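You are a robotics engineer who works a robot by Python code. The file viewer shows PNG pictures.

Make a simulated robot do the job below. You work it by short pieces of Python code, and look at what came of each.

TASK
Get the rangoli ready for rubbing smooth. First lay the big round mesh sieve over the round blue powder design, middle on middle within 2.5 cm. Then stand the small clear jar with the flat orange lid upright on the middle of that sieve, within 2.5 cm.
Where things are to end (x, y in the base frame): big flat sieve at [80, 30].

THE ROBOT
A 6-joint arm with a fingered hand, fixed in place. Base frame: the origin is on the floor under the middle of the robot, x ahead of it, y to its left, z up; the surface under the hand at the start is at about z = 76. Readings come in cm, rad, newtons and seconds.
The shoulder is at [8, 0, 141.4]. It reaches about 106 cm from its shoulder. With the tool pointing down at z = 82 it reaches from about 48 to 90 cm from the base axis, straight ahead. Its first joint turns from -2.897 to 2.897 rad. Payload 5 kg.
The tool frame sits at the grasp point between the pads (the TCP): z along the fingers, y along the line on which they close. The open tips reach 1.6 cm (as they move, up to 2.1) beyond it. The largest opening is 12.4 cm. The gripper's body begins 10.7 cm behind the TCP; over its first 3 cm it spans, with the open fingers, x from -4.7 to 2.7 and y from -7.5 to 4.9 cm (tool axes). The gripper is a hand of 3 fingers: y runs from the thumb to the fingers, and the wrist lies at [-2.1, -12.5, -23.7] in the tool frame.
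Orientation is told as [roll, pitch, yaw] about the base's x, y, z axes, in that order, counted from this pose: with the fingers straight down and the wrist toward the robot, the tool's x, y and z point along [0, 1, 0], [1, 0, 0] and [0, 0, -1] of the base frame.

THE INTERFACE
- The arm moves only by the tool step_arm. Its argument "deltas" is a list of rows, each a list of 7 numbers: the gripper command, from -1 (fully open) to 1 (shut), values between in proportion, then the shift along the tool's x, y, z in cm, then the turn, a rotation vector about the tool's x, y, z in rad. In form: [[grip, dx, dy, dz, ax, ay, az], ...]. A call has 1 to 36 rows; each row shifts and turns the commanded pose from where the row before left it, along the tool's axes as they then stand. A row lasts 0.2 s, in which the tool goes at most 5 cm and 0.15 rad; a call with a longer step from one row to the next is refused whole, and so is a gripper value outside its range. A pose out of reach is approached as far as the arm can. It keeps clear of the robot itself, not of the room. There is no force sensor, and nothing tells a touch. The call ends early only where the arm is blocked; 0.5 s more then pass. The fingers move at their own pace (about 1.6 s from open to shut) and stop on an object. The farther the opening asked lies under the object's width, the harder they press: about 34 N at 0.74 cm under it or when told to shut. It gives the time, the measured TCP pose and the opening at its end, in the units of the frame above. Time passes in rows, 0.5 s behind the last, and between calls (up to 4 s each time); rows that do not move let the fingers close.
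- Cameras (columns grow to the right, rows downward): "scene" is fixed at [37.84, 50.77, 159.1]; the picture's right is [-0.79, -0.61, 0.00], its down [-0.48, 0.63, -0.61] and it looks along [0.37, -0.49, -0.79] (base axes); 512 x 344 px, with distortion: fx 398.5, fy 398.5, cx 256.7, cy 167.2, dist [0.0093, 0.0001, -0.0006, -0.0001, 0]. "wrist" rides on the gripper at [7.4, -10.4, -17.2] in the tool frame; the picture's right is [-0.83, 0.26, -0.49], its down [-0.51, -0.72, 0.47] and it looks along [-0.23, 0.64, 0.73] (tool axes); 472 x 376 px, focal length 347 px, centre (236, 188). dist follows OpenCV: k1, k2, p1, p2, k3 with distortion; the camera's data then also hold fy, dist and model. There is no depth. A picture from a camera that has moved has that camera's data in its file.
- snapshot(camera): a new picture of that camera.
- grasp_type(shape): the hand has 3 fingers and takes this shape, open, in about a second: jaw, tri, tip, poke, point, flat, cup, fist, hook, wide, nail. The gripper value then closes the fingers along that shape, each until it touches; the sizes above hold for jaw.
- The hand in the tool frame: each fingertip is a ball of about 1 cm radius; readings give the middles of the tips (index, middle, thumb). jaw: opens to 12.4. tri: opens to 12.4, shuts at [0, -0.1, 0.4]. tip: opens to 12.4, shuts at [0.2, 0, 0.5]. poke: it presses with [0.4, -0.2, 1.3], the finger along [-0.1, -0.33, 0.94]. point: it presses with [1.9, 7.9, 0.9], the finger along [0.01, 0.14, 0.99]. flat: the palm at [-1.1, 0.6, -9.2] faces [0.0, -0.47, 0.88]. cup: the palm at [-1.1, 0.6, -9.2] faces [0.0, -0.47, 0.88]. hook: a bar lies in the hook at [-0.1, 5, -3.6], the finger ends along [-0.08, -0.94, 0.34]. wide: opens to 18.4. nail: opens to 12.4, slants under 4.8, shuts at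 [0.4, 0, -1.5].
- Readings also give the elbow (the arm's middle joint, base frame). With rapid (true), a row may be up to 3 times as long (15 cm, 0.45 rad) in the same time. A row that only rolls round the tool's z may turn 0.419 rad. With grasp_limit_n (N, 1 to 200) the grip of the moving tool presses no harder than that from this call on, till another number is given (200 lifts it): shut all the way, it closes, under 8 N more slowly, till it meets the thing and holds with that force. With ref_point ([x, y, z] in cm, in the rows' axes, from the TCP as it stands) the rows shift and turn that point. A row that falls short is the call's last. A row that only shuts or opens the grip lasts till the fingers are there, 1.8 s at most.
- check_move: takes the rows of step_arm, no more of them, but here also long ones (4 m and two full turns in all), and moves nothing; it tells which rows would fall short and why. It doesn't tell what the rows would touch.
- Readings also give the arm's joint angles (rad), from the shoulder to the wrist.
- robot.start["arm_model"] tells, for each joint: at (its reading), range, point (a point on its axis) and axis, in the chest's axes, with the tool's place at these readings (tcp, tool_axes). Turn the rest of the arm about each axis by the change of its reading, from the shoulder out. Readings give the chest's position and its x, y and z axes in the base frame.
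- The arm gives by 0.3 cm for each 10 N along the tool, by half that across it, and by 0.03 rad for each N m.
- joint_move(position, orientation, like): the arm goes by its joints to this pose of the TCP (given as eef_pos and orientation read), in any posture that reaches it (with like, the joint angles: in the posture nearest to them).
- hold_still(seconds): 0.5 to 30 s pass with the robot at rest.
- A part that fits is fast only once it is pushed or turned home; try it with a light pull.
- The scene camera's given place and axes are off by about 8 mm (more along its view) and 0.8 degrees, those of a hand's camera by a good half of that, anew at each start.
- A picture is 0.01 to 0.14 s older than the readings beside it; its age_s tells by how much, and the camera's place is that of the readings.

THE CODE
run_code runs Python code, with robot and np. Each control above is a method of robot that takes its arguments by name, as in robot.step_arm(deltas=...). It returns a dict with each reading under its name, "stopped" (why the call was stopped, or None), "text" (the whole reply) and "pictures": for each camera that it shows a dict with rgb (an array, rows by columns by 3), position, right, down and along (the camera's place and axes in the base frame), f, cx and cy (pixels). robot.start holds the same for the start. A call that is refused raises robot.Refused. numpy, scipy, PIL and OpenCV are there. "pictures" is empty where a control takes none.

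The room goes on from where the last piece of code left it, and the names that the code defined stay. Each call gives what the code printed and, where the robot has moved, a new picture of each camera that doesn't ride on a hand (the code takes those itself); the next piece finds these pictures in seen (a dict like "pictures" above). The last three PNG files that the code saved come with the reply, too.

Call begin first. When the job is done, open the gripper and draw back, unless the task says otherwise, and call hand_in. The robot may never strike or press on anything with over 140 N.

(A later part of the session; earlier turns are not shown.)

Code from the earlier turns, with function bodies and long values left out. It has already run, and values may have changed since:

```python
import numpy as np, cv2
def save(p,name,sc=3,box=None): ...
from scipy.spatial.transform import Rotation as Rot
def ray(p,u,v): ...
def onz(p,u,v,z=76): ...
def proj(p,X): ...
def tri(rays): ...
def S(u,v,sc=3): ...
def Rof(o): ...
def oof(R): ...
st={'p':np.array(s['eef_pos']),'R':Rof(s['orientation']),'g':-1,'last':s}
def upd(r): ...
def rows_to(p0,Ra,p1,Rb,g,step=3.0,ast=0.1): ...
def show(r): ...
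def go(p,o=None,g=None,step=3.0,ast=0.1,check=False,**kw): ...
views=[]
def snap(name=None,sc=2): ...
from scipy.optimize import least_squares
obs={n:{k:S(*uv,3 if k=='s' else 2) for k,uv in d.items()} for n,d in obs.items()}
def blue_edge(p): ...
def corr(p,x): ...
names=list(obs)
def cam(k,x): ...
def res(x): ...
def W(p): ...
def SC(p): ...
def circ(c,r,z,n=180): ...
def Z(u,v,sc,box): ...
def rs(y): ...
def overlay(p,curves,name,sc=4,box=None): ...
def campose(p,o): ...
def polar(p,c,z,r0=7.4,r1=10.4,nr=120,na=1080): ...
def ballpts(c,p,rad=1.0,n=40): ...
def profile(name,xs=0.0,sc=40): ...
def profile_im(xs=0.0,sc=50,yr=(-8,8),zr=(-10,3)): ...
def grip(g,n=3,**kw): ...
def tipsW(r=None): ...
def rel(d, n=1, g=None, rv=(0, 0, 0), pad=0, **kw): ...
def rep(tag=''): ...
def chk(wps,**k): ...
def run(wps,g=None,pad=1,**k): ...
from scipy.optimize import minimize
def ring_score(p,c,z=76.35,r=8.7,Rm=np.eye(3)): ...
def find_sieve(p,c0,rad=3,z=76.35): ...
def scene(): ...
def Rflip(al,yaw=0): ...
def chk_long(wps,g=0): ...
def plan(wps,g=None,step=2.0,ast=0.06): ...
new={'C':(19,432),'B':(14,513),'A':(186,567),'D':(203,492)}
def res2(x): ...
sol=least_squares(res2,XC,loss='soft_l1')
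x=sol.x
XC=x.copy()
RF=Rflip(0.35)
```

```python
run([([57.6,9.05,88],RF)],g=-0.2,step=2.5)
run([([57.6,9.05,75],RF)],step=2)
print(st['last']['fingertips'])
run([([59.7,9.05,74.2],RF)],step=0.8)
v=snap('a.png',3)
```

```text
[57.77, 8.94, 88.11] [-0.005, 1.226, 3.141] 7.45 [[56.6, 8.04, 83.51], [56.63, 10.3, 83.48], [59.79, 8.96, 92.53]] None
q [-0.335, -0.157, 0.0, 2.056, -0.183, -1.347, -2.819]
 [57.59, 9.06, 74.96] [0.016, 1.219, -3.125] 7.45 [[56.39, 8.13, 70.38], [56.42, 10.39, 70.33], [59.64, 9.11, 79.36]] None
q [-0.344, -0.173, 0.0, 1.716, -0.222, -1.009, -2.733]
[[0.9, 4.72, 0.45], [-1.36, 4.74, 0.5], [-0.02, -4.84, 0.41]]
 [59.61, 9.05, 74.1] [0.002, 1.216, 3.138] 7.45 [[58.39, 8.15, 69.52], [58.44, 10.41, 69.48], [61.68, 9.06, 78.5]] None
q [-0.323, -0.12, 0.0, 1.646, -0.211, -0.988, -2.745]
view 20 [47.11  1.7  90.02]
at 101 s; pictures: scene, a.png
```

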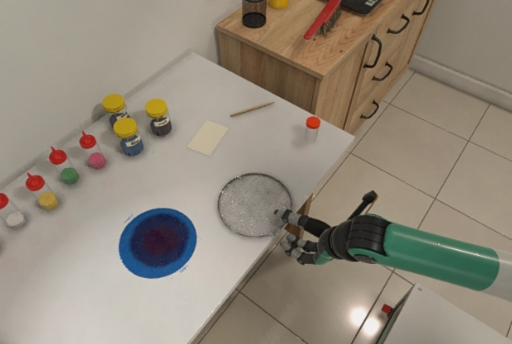

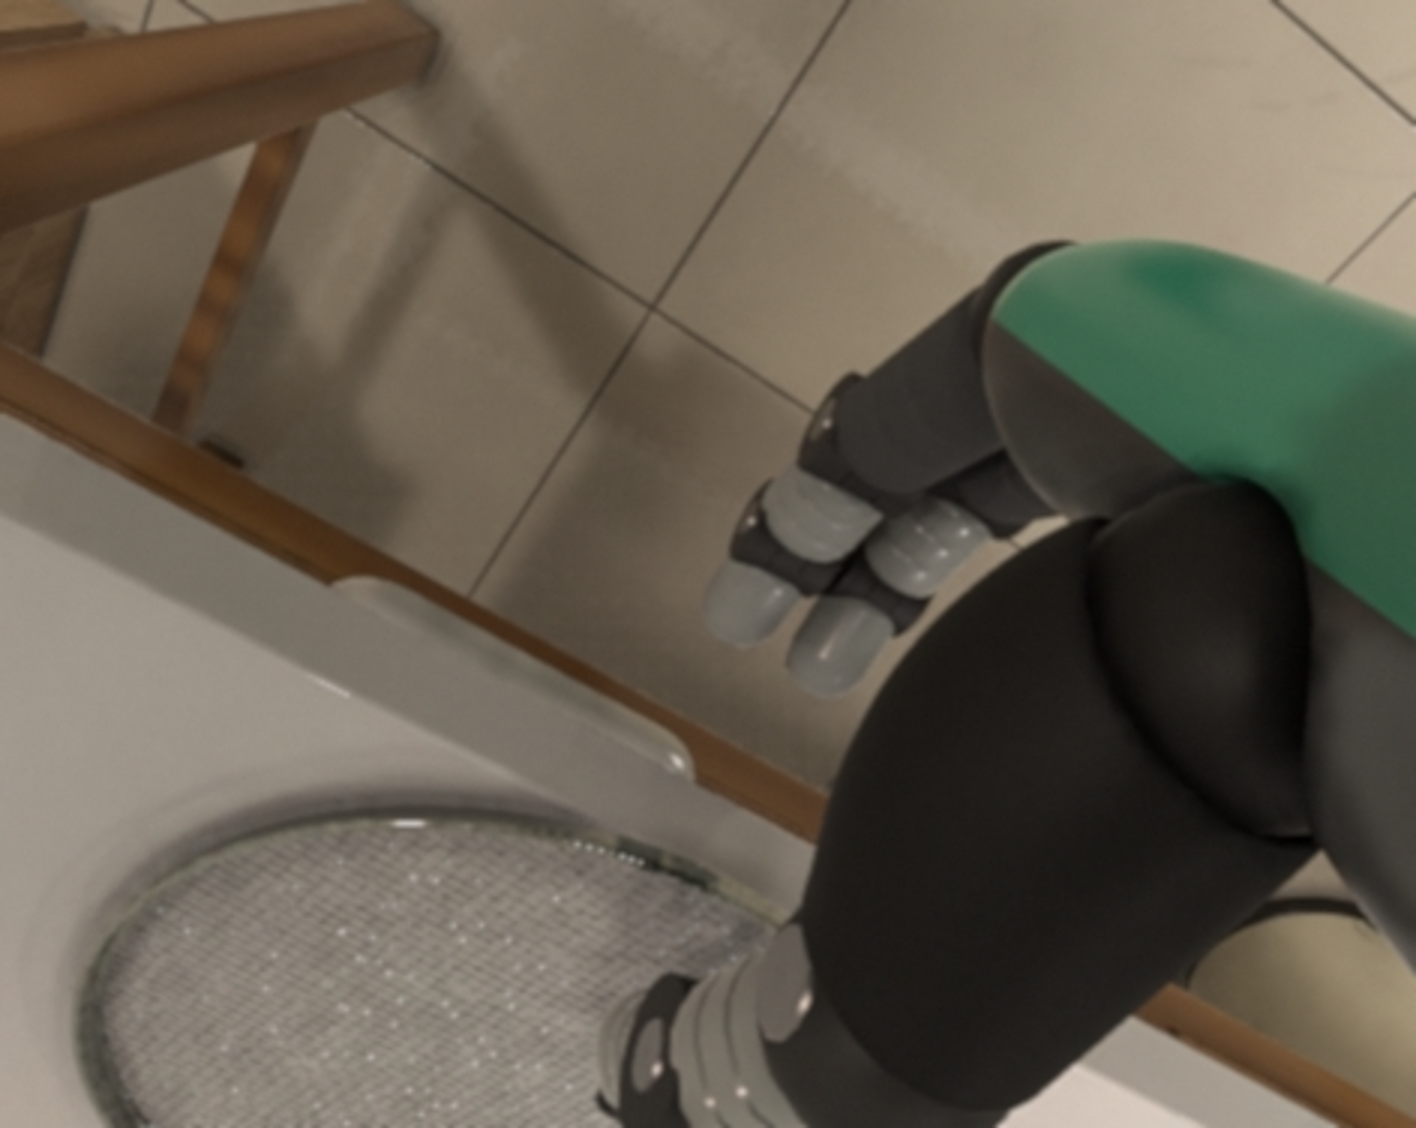

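```python
rel([0.2,0,-0.9],3,pad=1); rep()
w0=st['last']['grip_width']
for i in range(7):
    rel([0,0,-0.13],1,pad=1); rep(i)
    if st['last']['grip_width']>w0+0.025: break
v=snap('a.png',3)
```

```text
[59.93, 8.93, 73.29] [0.002, 1.216, 3.138] 7.45 [[58.71, 8.03, 68.71], [58.76, 10.29, 68.67], [62.0, 8.94, 77.69]] None
0 [59.94, 9.02, 73.02] [0.002, 1.216, 3.138] 7.45 [[58.72, 8.12, 68.44], [58.77, 10.38, 68.4], [62.01, 9.03, 77.42]] None
1 [59.82, 8.91, 72.8] [0.002, 1.216, 3.138] 7.45 [[58.6, 8.01, 68.22], [58.65, 10.27, 68.18], [61.89, 8.92, 77.2]] None
2 [59.82, 8.97, 72.81] [0.002, 1.218, 3.138] 7.43 [[58.61, 8.07, 68.23], [58.66, 10.33, 68.19], [61.88, 8.98, 77.21]] None
3 [59.85, 8.96, 72.65] [0.002, 1.218, 3.138] 7.48 [[58.64, 8.06, 68.07], [58.69, 10.32, 68.03], [61.95, 8.96, 77.14]] None
view 21 [47.48  1.76 88.63]
at 104 s; pictures: scene, a.png
```

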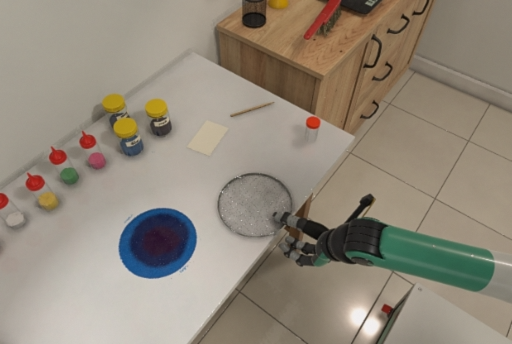

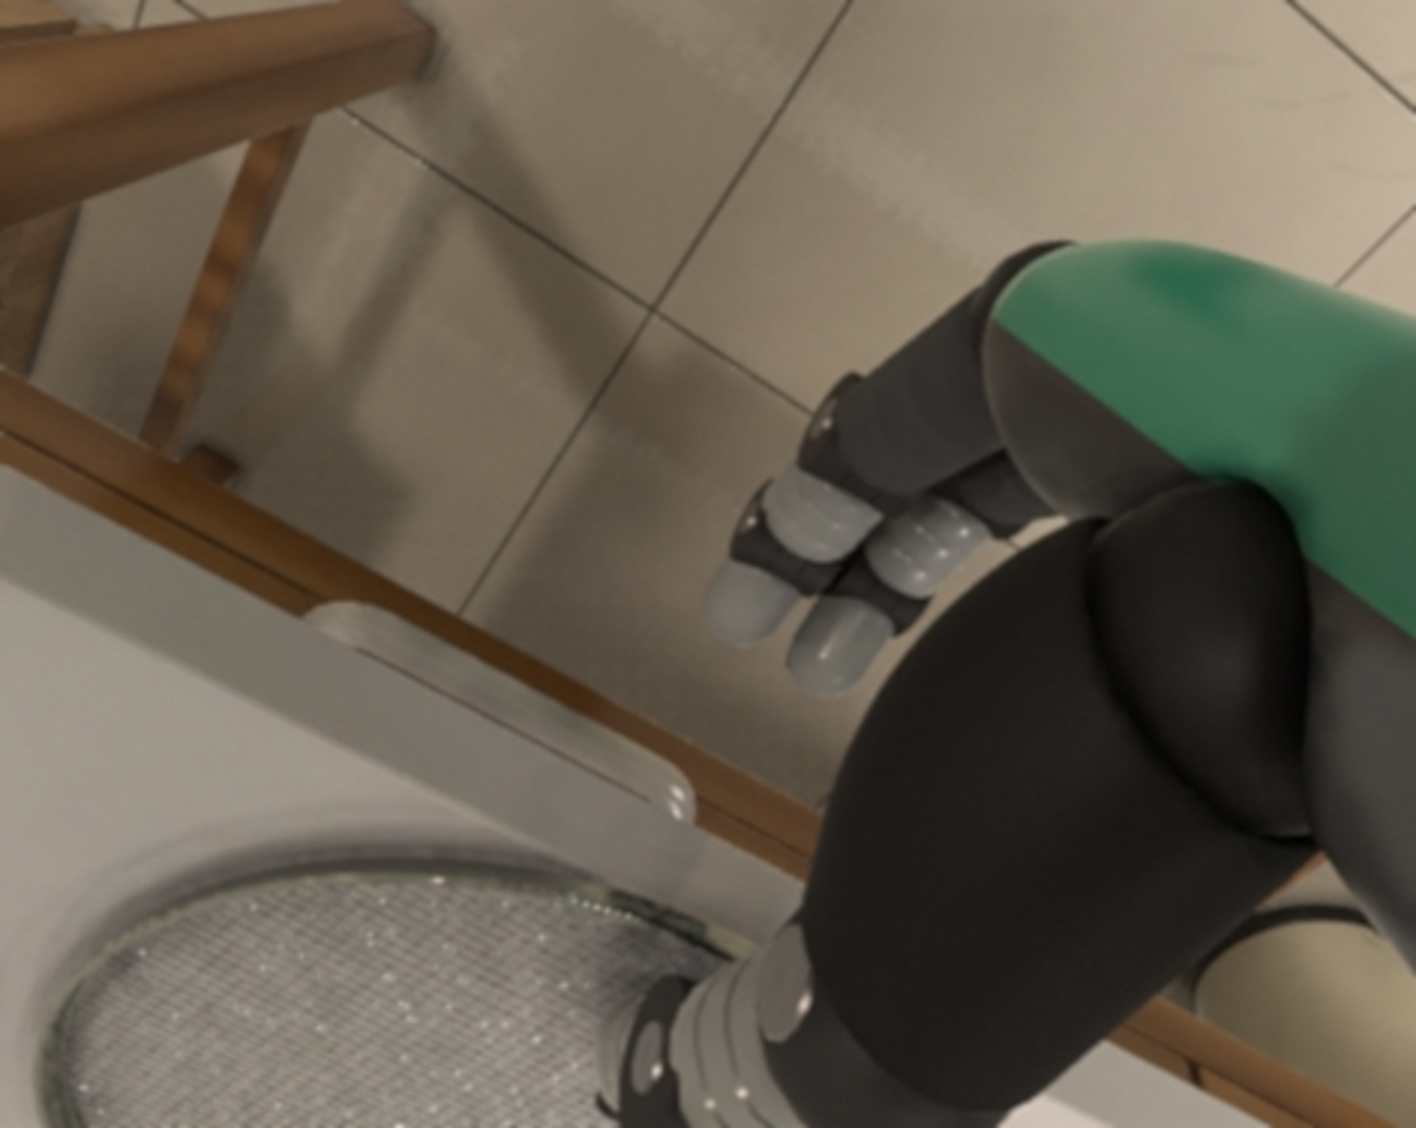

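```python
rel([0,0,0.2],1,pad=1); rep()
rel([-3.9,0,0],16,pad=1); rep()
v=snap(); s2=scene()
c,scv=find_sieve(s2,[66,9],3); print(c,scv); c2,scv=find_sieve(W(v),c,1); print(c2,scv)
overlay(s2,[circ(c,8.85,76.5,45)],'b.png',9,(205,165,335,275))
overlay(W(v),[circ(c,8.85,76.5,90)],'a.png',3)
```

```text
[59.95, 8.9, 72.91] [0.002, 1.216, 3.138] 7.45 [[58.73, 8.0, 68.33], [58.78, 10.26, 68.29], [61.94, 8.89, 77.26]] None
 [55.94, 9.0, 72.97] [0.002, 1.216, 3.138] 7.46 [[54.72, 8.1, 68.39], [54.77, 10.36, 68.35], [57.93, 8.99, 77.32]] None
view 22 [43.46  1.74 88.83]
[66.206  8.96 ] 21.981103897094727
[65.673  8.965] 5.427385330200195
at 108 s; pictures: scene, b.png, a.png
```

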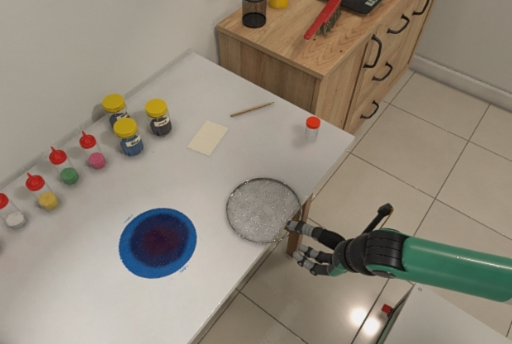

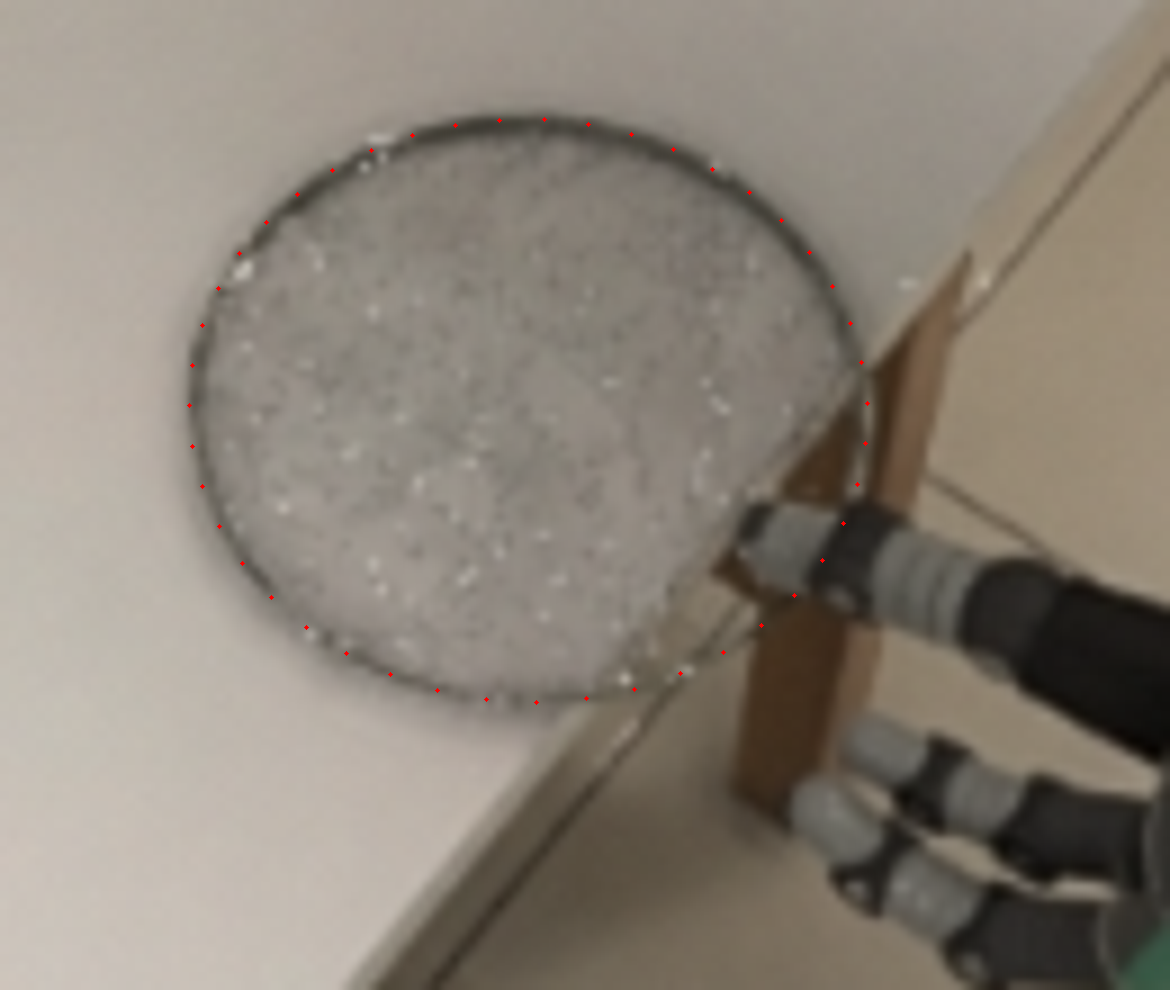

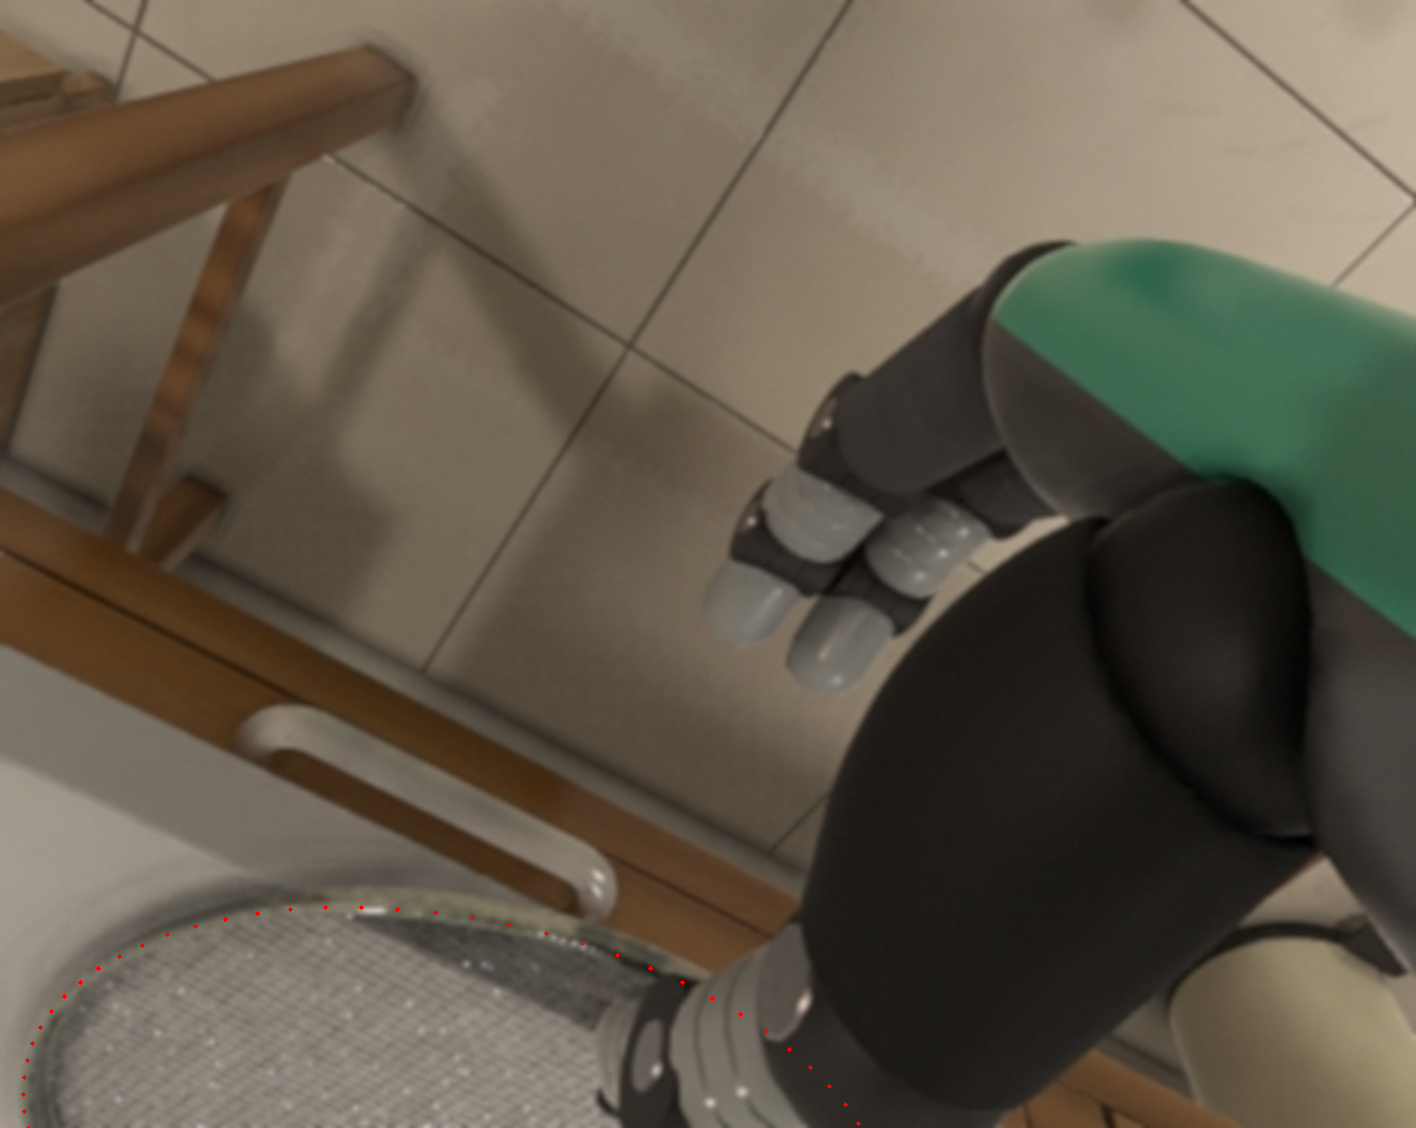

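```python
rel([-0.8,0,-0.05],4,pad=1); rep()
s2=scene(); c,scv=find_sieve(s2,[65.4,9],1.5); print(c,scv)
RG=Rflip(0.2)
gx=c[0]-8.85+0.72
chk_long([([56,9,74.5],RF),([gx,c[1],76.15],RG),([gx+0.5,c[1],79],RG),([gx+3,c[1],81],RG),([71.8,30,81],RG),([71.8,30,78.5],Rflip(0.45)),([70,30,79],Rflip(1.0))])
v=snap(); overlay(W(v),[circ(c,8.85,76.5,90)],'a.png',3)
```

```text
[55.22, 8.88, 72.99] [0.002, 1.216, 3.138] 7.46 [[54.0, 7.98, 68.41], [54.05, 10.24, 68.37], [57.21, 8.87, 77.34]] None
[65.433  8.943] 20.899169921875
every row is in reach
fingertips at the last pose, as now bent (base frame): [[66.2, 29.2, 76.1], [66.2, 31.6, 76.1], [74.1, 30.1, 81.3]]
view 23 [42.65  1.65 88.84]
at 109 s; pictures: scene, a.png
```

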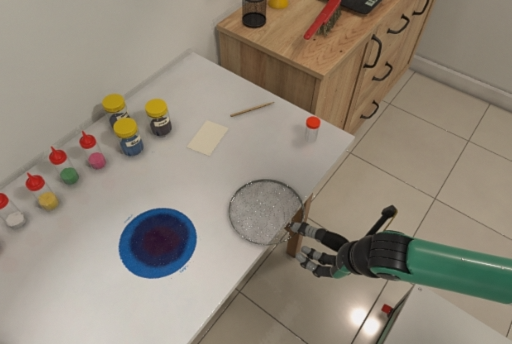

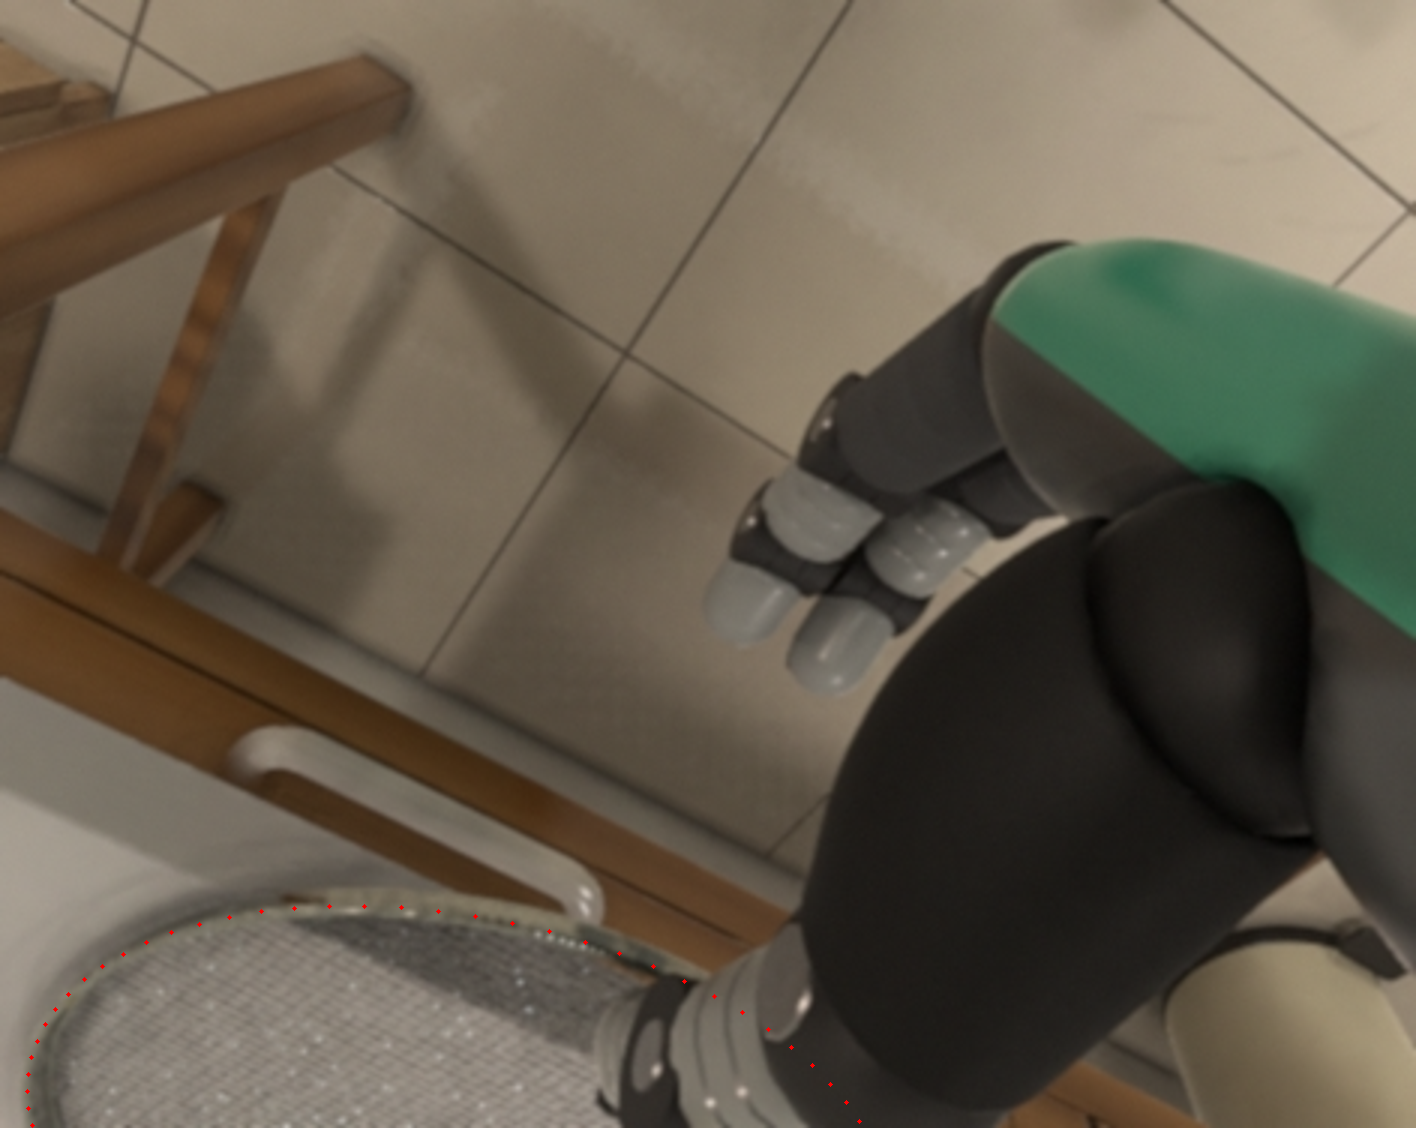

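```python
run([([56,8.85,74.5],RF),([57.3,8.85,76.15],RG)],step=0.7,ast=0.04)
grip(0.3,2); grip(0.55,2); r=robot.hold_still(seconds=0.5); upd(r); rep()
e=np.array([57.3,8.85,76.15])-st['p']; print(e)
if np.abs(e).max()>0.1: rel(e*0.7,1,pad=1); rep()
v=snap(); overlay(W(v),[circ(c,8.85,76.5,90)],'a.png',3)
s2=scene(); overlay(s2,[circ(c,8.85,76.5,45)],'b.png',9,(205,165,335,275))
```

```text
[56.94, 8.91, 76.02] [-0.011, 1.377, 3.132] 7.44 [[56.47, 8.02, 71.3], [56.52, 10.28, 71.28], [58.21, 8.9, 80.63]] None
q [-0.372, -0.241, 0.0, 1.723, -0.335, -0.817, -2.623]
0.3 4.36 [[0.79, 3.12, 0.52], [-1.59, 3.22, 0.53], [-0.02, -3.26, 0.32]] [56.95, 8.91, 76.02] [-0.011, 1.377, 3.132] None
0.55 2.72 [[0.83, 2.29, 0.53], [-1.54, 2.42, 0.47], [-0.05, -2.56, 0.35]] [56.95, 8.91, 76.02] [-0.011, 1.377, 3.132] None
 [56.95, 8.91, 76.02] [-0.011, 1.377, 3.132] 2.8 [[57.03, 8.09, 73.67], [56.94, 10.46, 73.56], [57.73, 8.87, 78.4]] None
[ 0.35 -0.06  0.13]
 [57.46, 8.88, 76.24] [-0.013, 1.377, 3.13] 2.8 [[57.54, 8.06, 73.89], [57.45, 10.43, 73.78], [58.24, 8.83, 78.62]] None
view 24 [42.64  1.53 89.8 ]
at 115 s; pictures: scene, a.png, b.png
```

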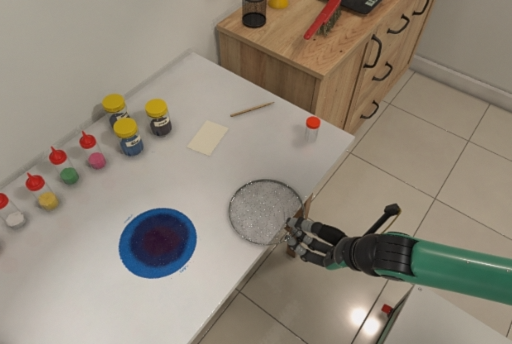

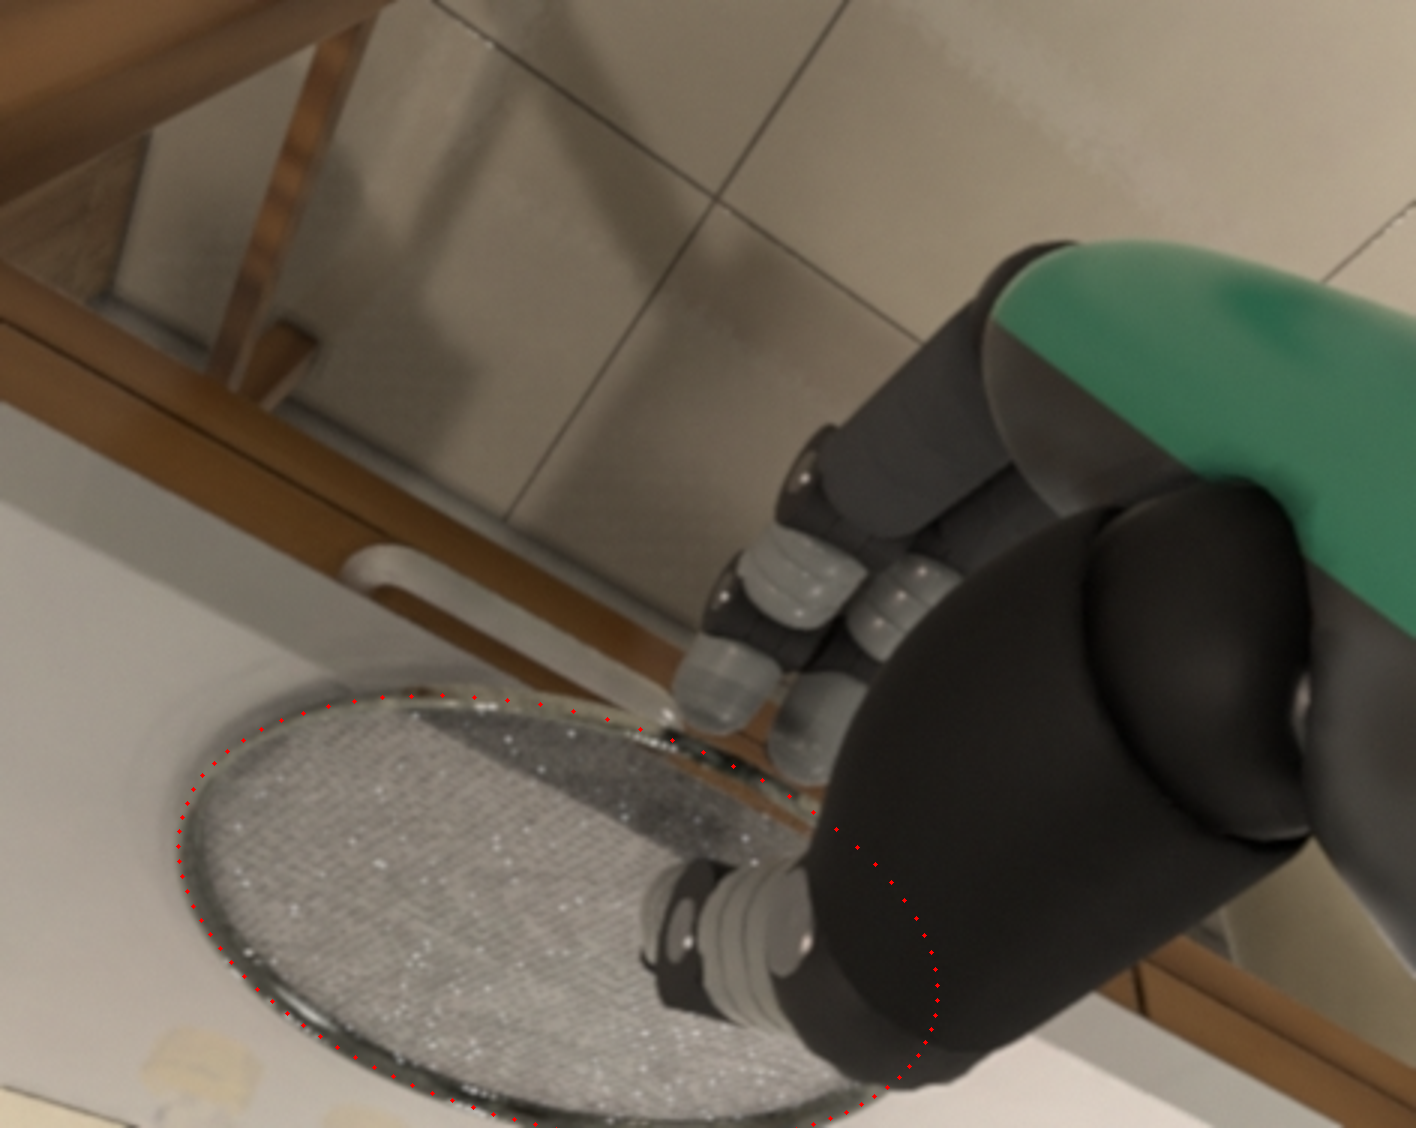

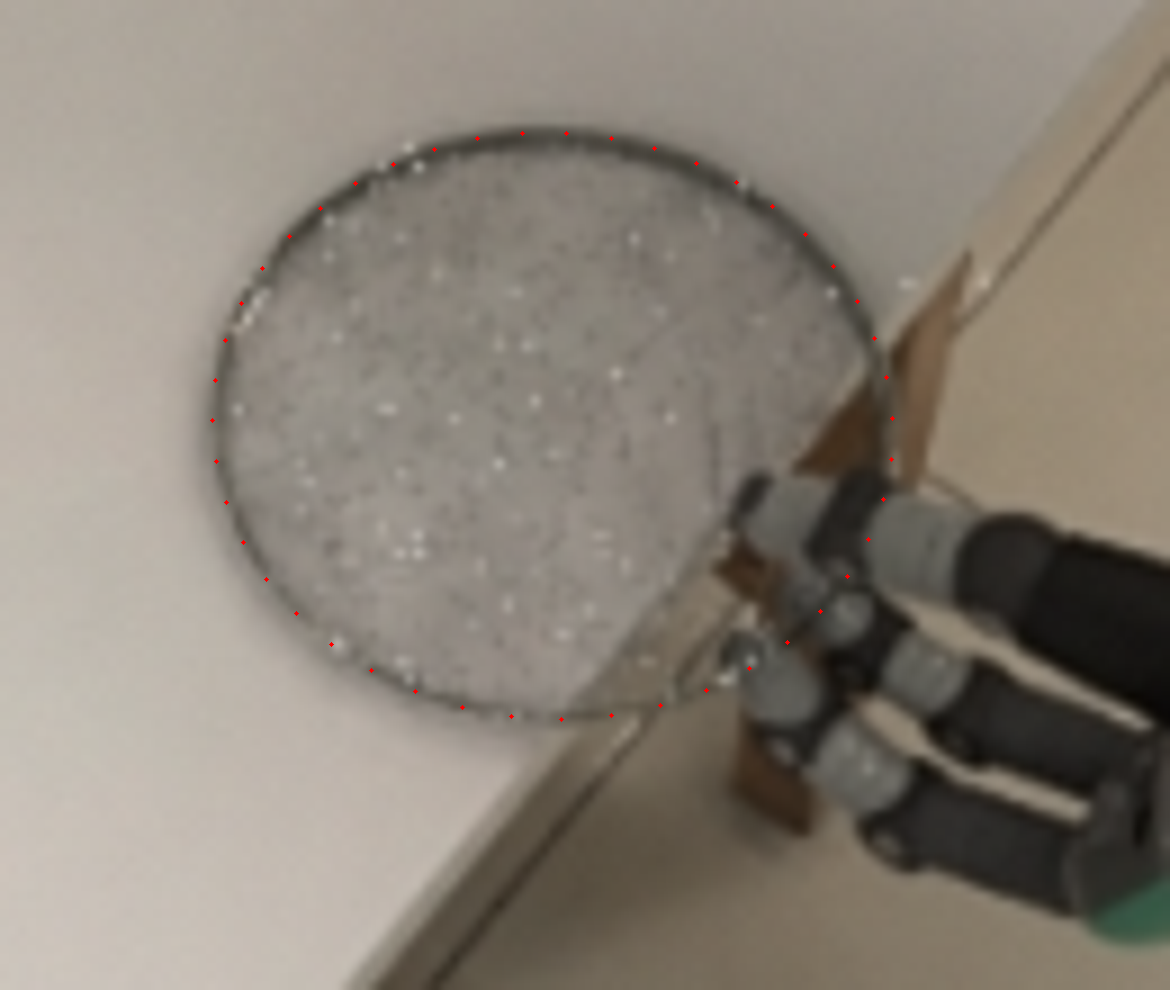

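```python
grip(0.78,2)
grip(1,5); r=robot.hold_still(seconds=1); upd(r); rep(); print(r['fingertips'])
v=snap(); overlay(W(v),[circ(c,8.85,76.5,90)],'a.png',3)
s2=scene(); overlay(s2,[circ(c,8.85,76.5,45)],'b.png',9,(205,165,335,275))
```

```text
0.78 1.32 [[0.96, 1.75, 0.46], [-1.47, 1.63, 0.44], [0.04, -1.77, 0.4]] [57.44, 8.88, 76.22] [-0.011, 1.377, 3.132] None
1 0.0 [[0.98, 0.73, 0.42], [-1.57, 0.85, 0.45], [0.08, -0.87, 0.38]] [57.45, 8.89, 76.23] [-0.015, 1.376, 3.131] None
 [57.45, 8.88, 76.23] [-0.015, 1.376, 3.129] 0.0 [[57.72, 7.9, 75.43], [57.72, 10.45, 75.31], [57.86, 8.76, 76.95]] None
[[0.98, 0.73, 0.42], [-1.57, 0.85, 0.45], [0.12, -0.79, 0.26]]
view 25 [42.61  1.52 89.78]
at 119 s; pictures: scene, a.png, b.png
```

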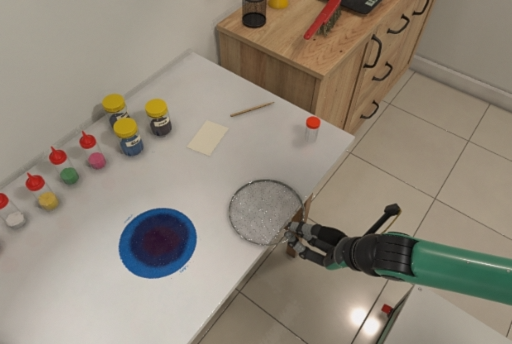

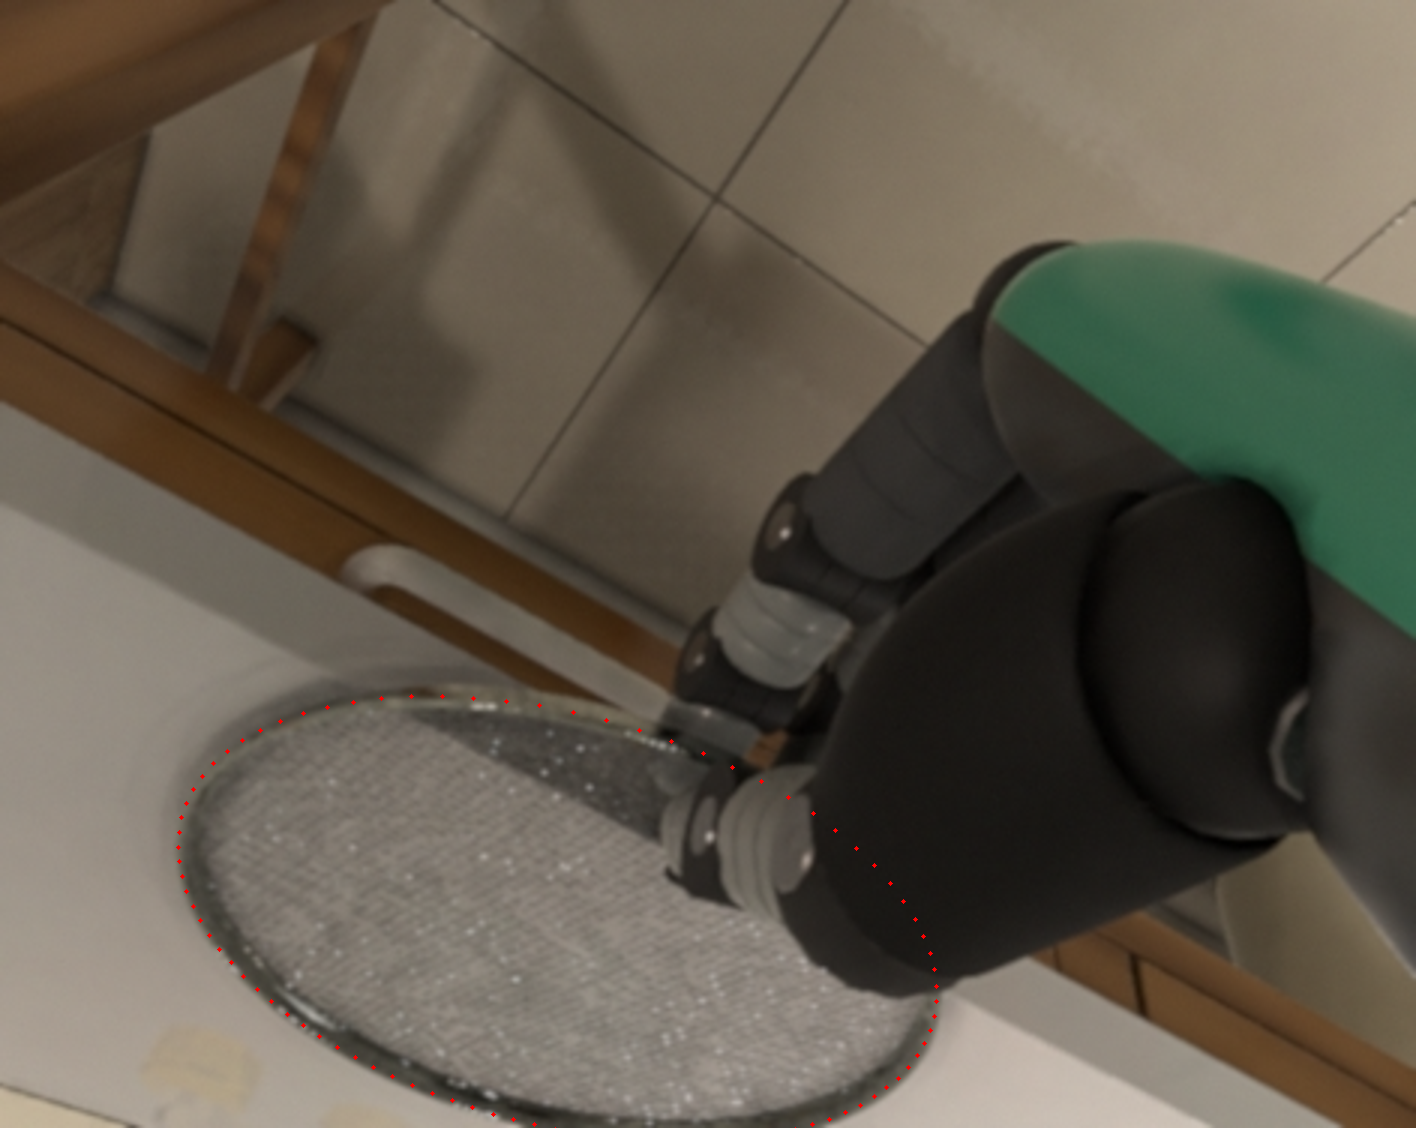

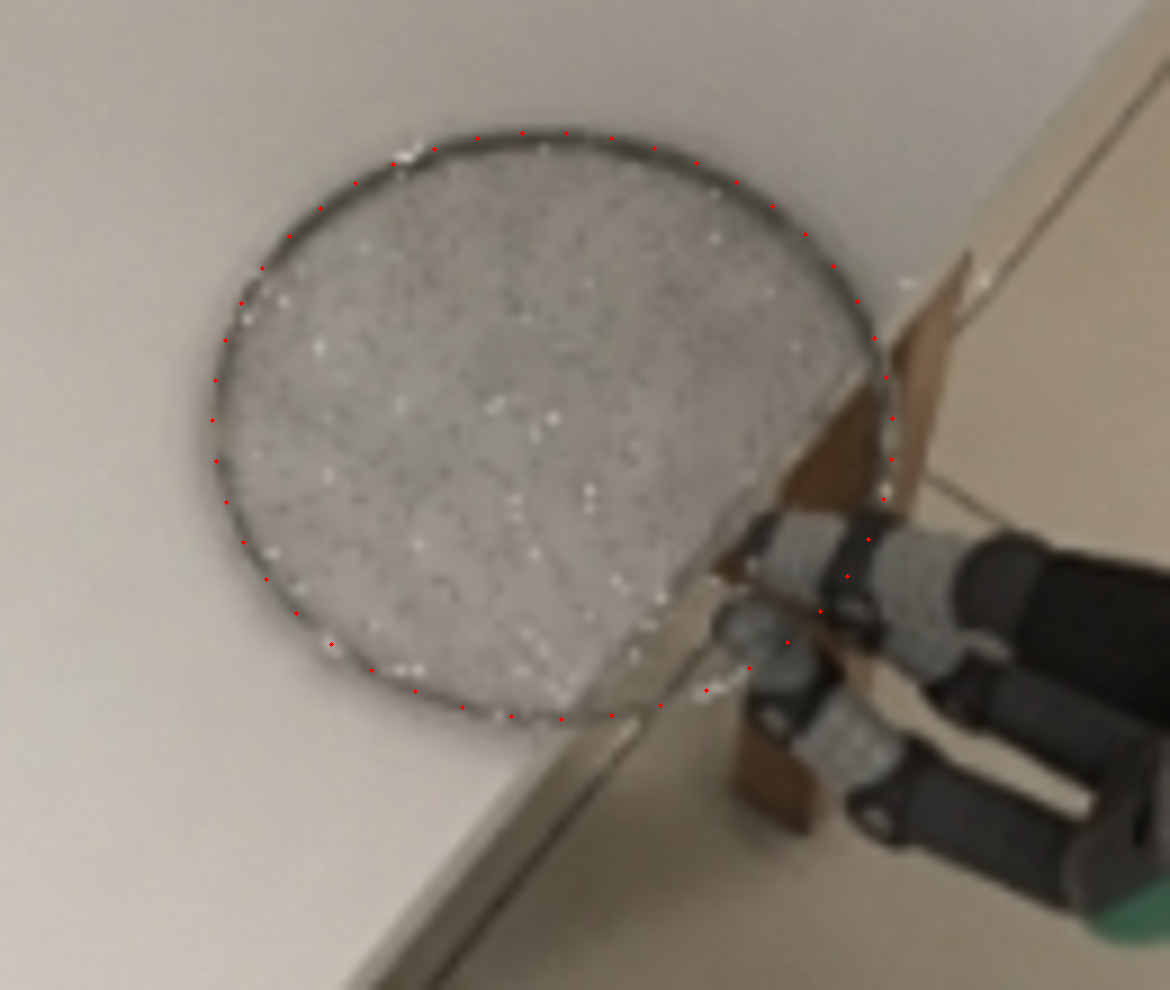

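```python
def fit3(ps,y0,span=0.25):
    def f(y): 
        Rm=Rot.from_euler('xy',y[3:5]).as_matrix()
        return -sum(ring_score(p,y[:2],y[2],Rm=Rm) for p in ps)
    best=None
    for y in y0:
        y=np.array(y,float)
        o=minimize(f,y,method='Nelder-Mead',options=dict(xatol=.003,fatol=.01,maxfev=600,initial_simplex=np.vstack([y,y+np.diag([span,span,span,.03,.03])])))
        if best is None or o.fun<best.fun: best=o
    return best.x,-best.fun
def ring3(y,r=8.85,dz=0.15,n=90): return circ([0,0],r,dz,n)@Rot.from_euler('xy',y[3:5]).as_matrix().T+y[:3]
def held(tilts=np.arange(-0.05,0.5,0.04),show=True,L=8.0):
    v=W(snap()); s2=scene(); p=st['p']
    y0=[[p[0]+L*np.cos(t),p[1]+0.07,p[2]+0.2-L*np.sin(t),0,t] for t in tilts]
    y,sc_=fit3([v,s2],y0); print('sieve',y,sc_,'rel',y[:3]-p,'lowest',ring3(y,dz=-0.3)[:,2].min())
    overlay(v,[ring3(y)],'a.png',3)
    u=proj(s2,y[:3])[0].astype(int); overlay(s2,[ring3(y,n=45)],'b.png',8,(u[0]-65,u[1]-55,u[0]+75,u[1]+65))
    return y
rel([0.4,0,2.0],8,pad=1); rep(); print(st['last']['fingertips'])
y=held()
```

```text
[57.83, 8.85, 78.11] [-0.011, 1.374, 3.132] 0.0 [[58.1, 7.87, 77.31], [58.1, 10.42, 77.19], [58.31, 8.84, 78.83]] None
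[[0.98, 0.73, 0.42], [-1.57, 0.85, 0.45], [0.01, -0.8, 0.33]]
view 26 [43.12  1.58 92.  ]
sieve [65.375  9.094 77.683 -0.022  0.113] 23.65578842163086 rel [ 7.545  0.244 -0.427] lowest 76.37144925746412
at 121 s; pictures: scene, a.png, b.png
```

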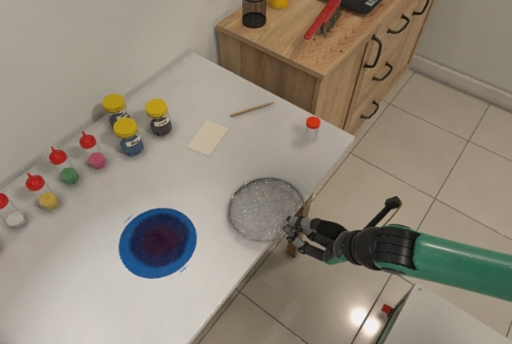

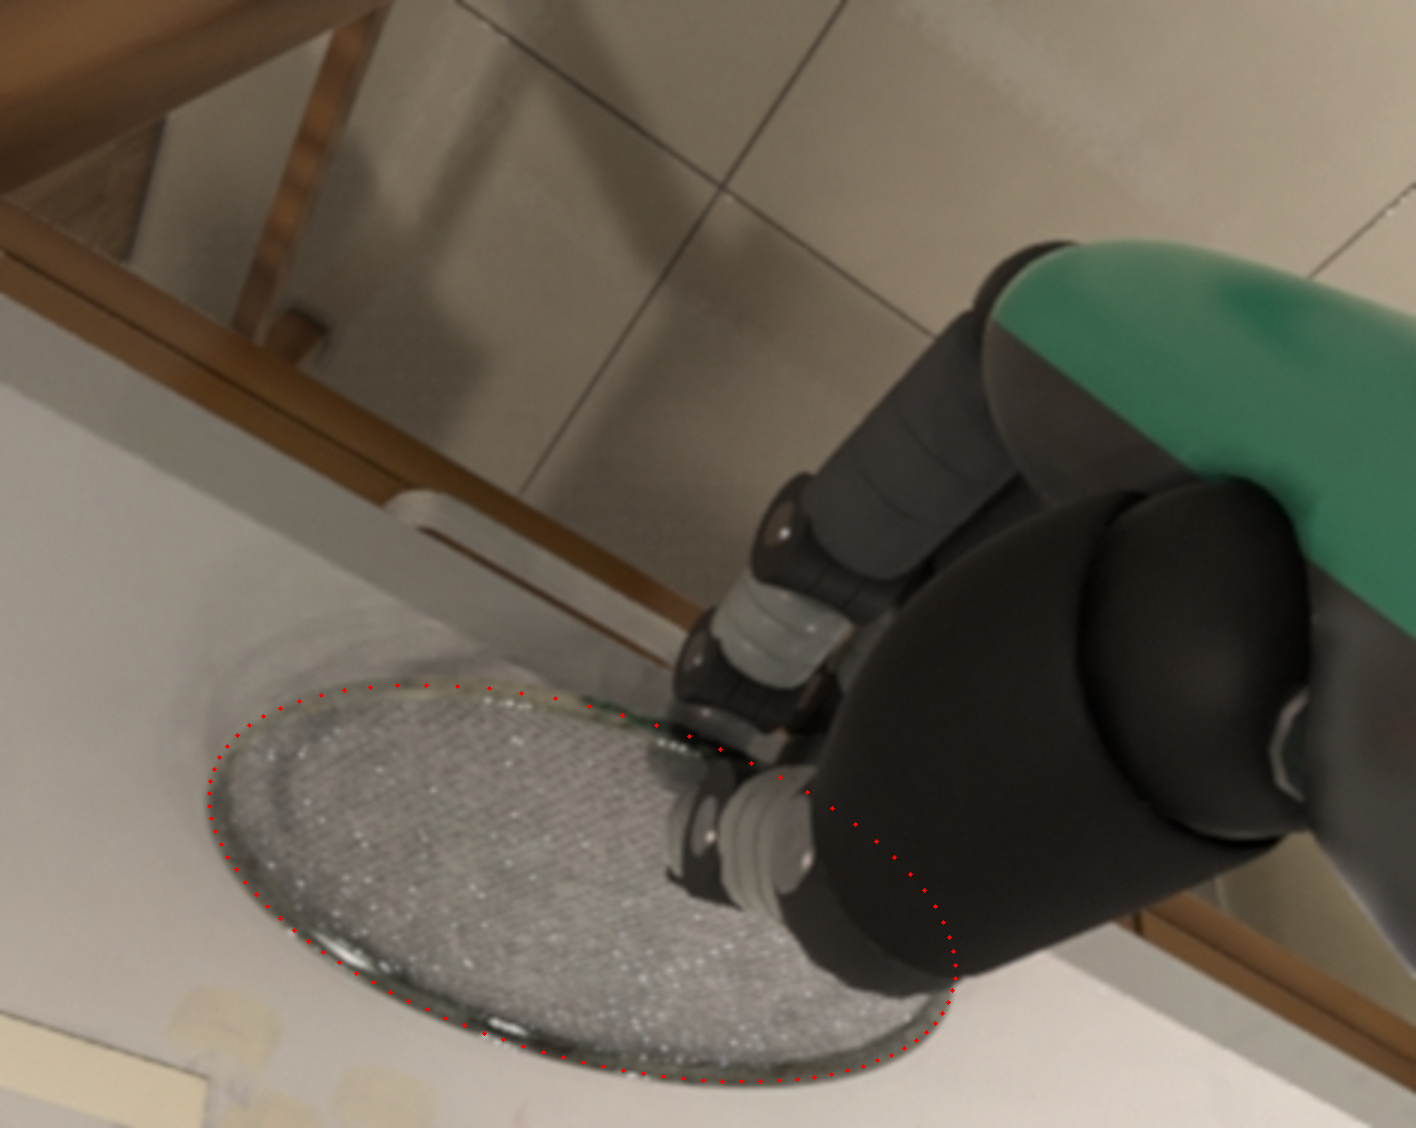

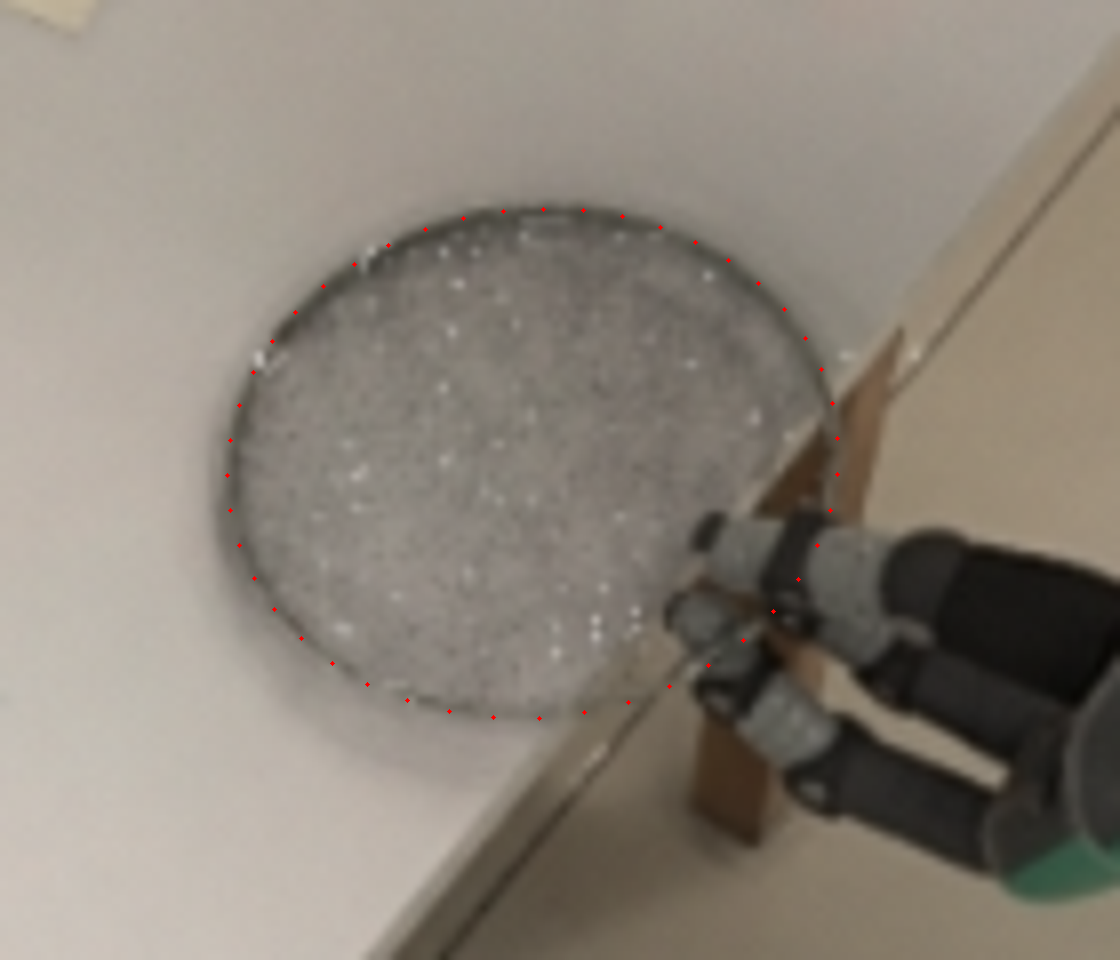

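```python
run([([58.2,8.85,80],st['R']),([59.5,8.85,81.6],st['R'])],step=0.35); print(st['last']['fingertips'])
y=held()
```

```text
[59.55, 8.9, 81.55] [-0.011, 1.374, 3.132] 0.0 [[59.82, 8.05, 80.78], [59.91, 10.31, 80.7], [60.03, 8.89, 82.27]] None
q [-0.344, -0.201, 0.0, 1.841, -0.274, -0.96, -2.719]
[[0.85, 0.7, 0.41], [-1.41, 0.77, 0.52], [0.01, -0.8, 0.33]]
view 27 [44.82  1.44 95.28]
sieve [67.153  8.997 80.976 -0.024  0.111] 44.730960845947266 rel [ 7.603  0.097 -0.574] lowest 79.67406724929577
at 124 s; pictures: scene, a.png, b.png
```

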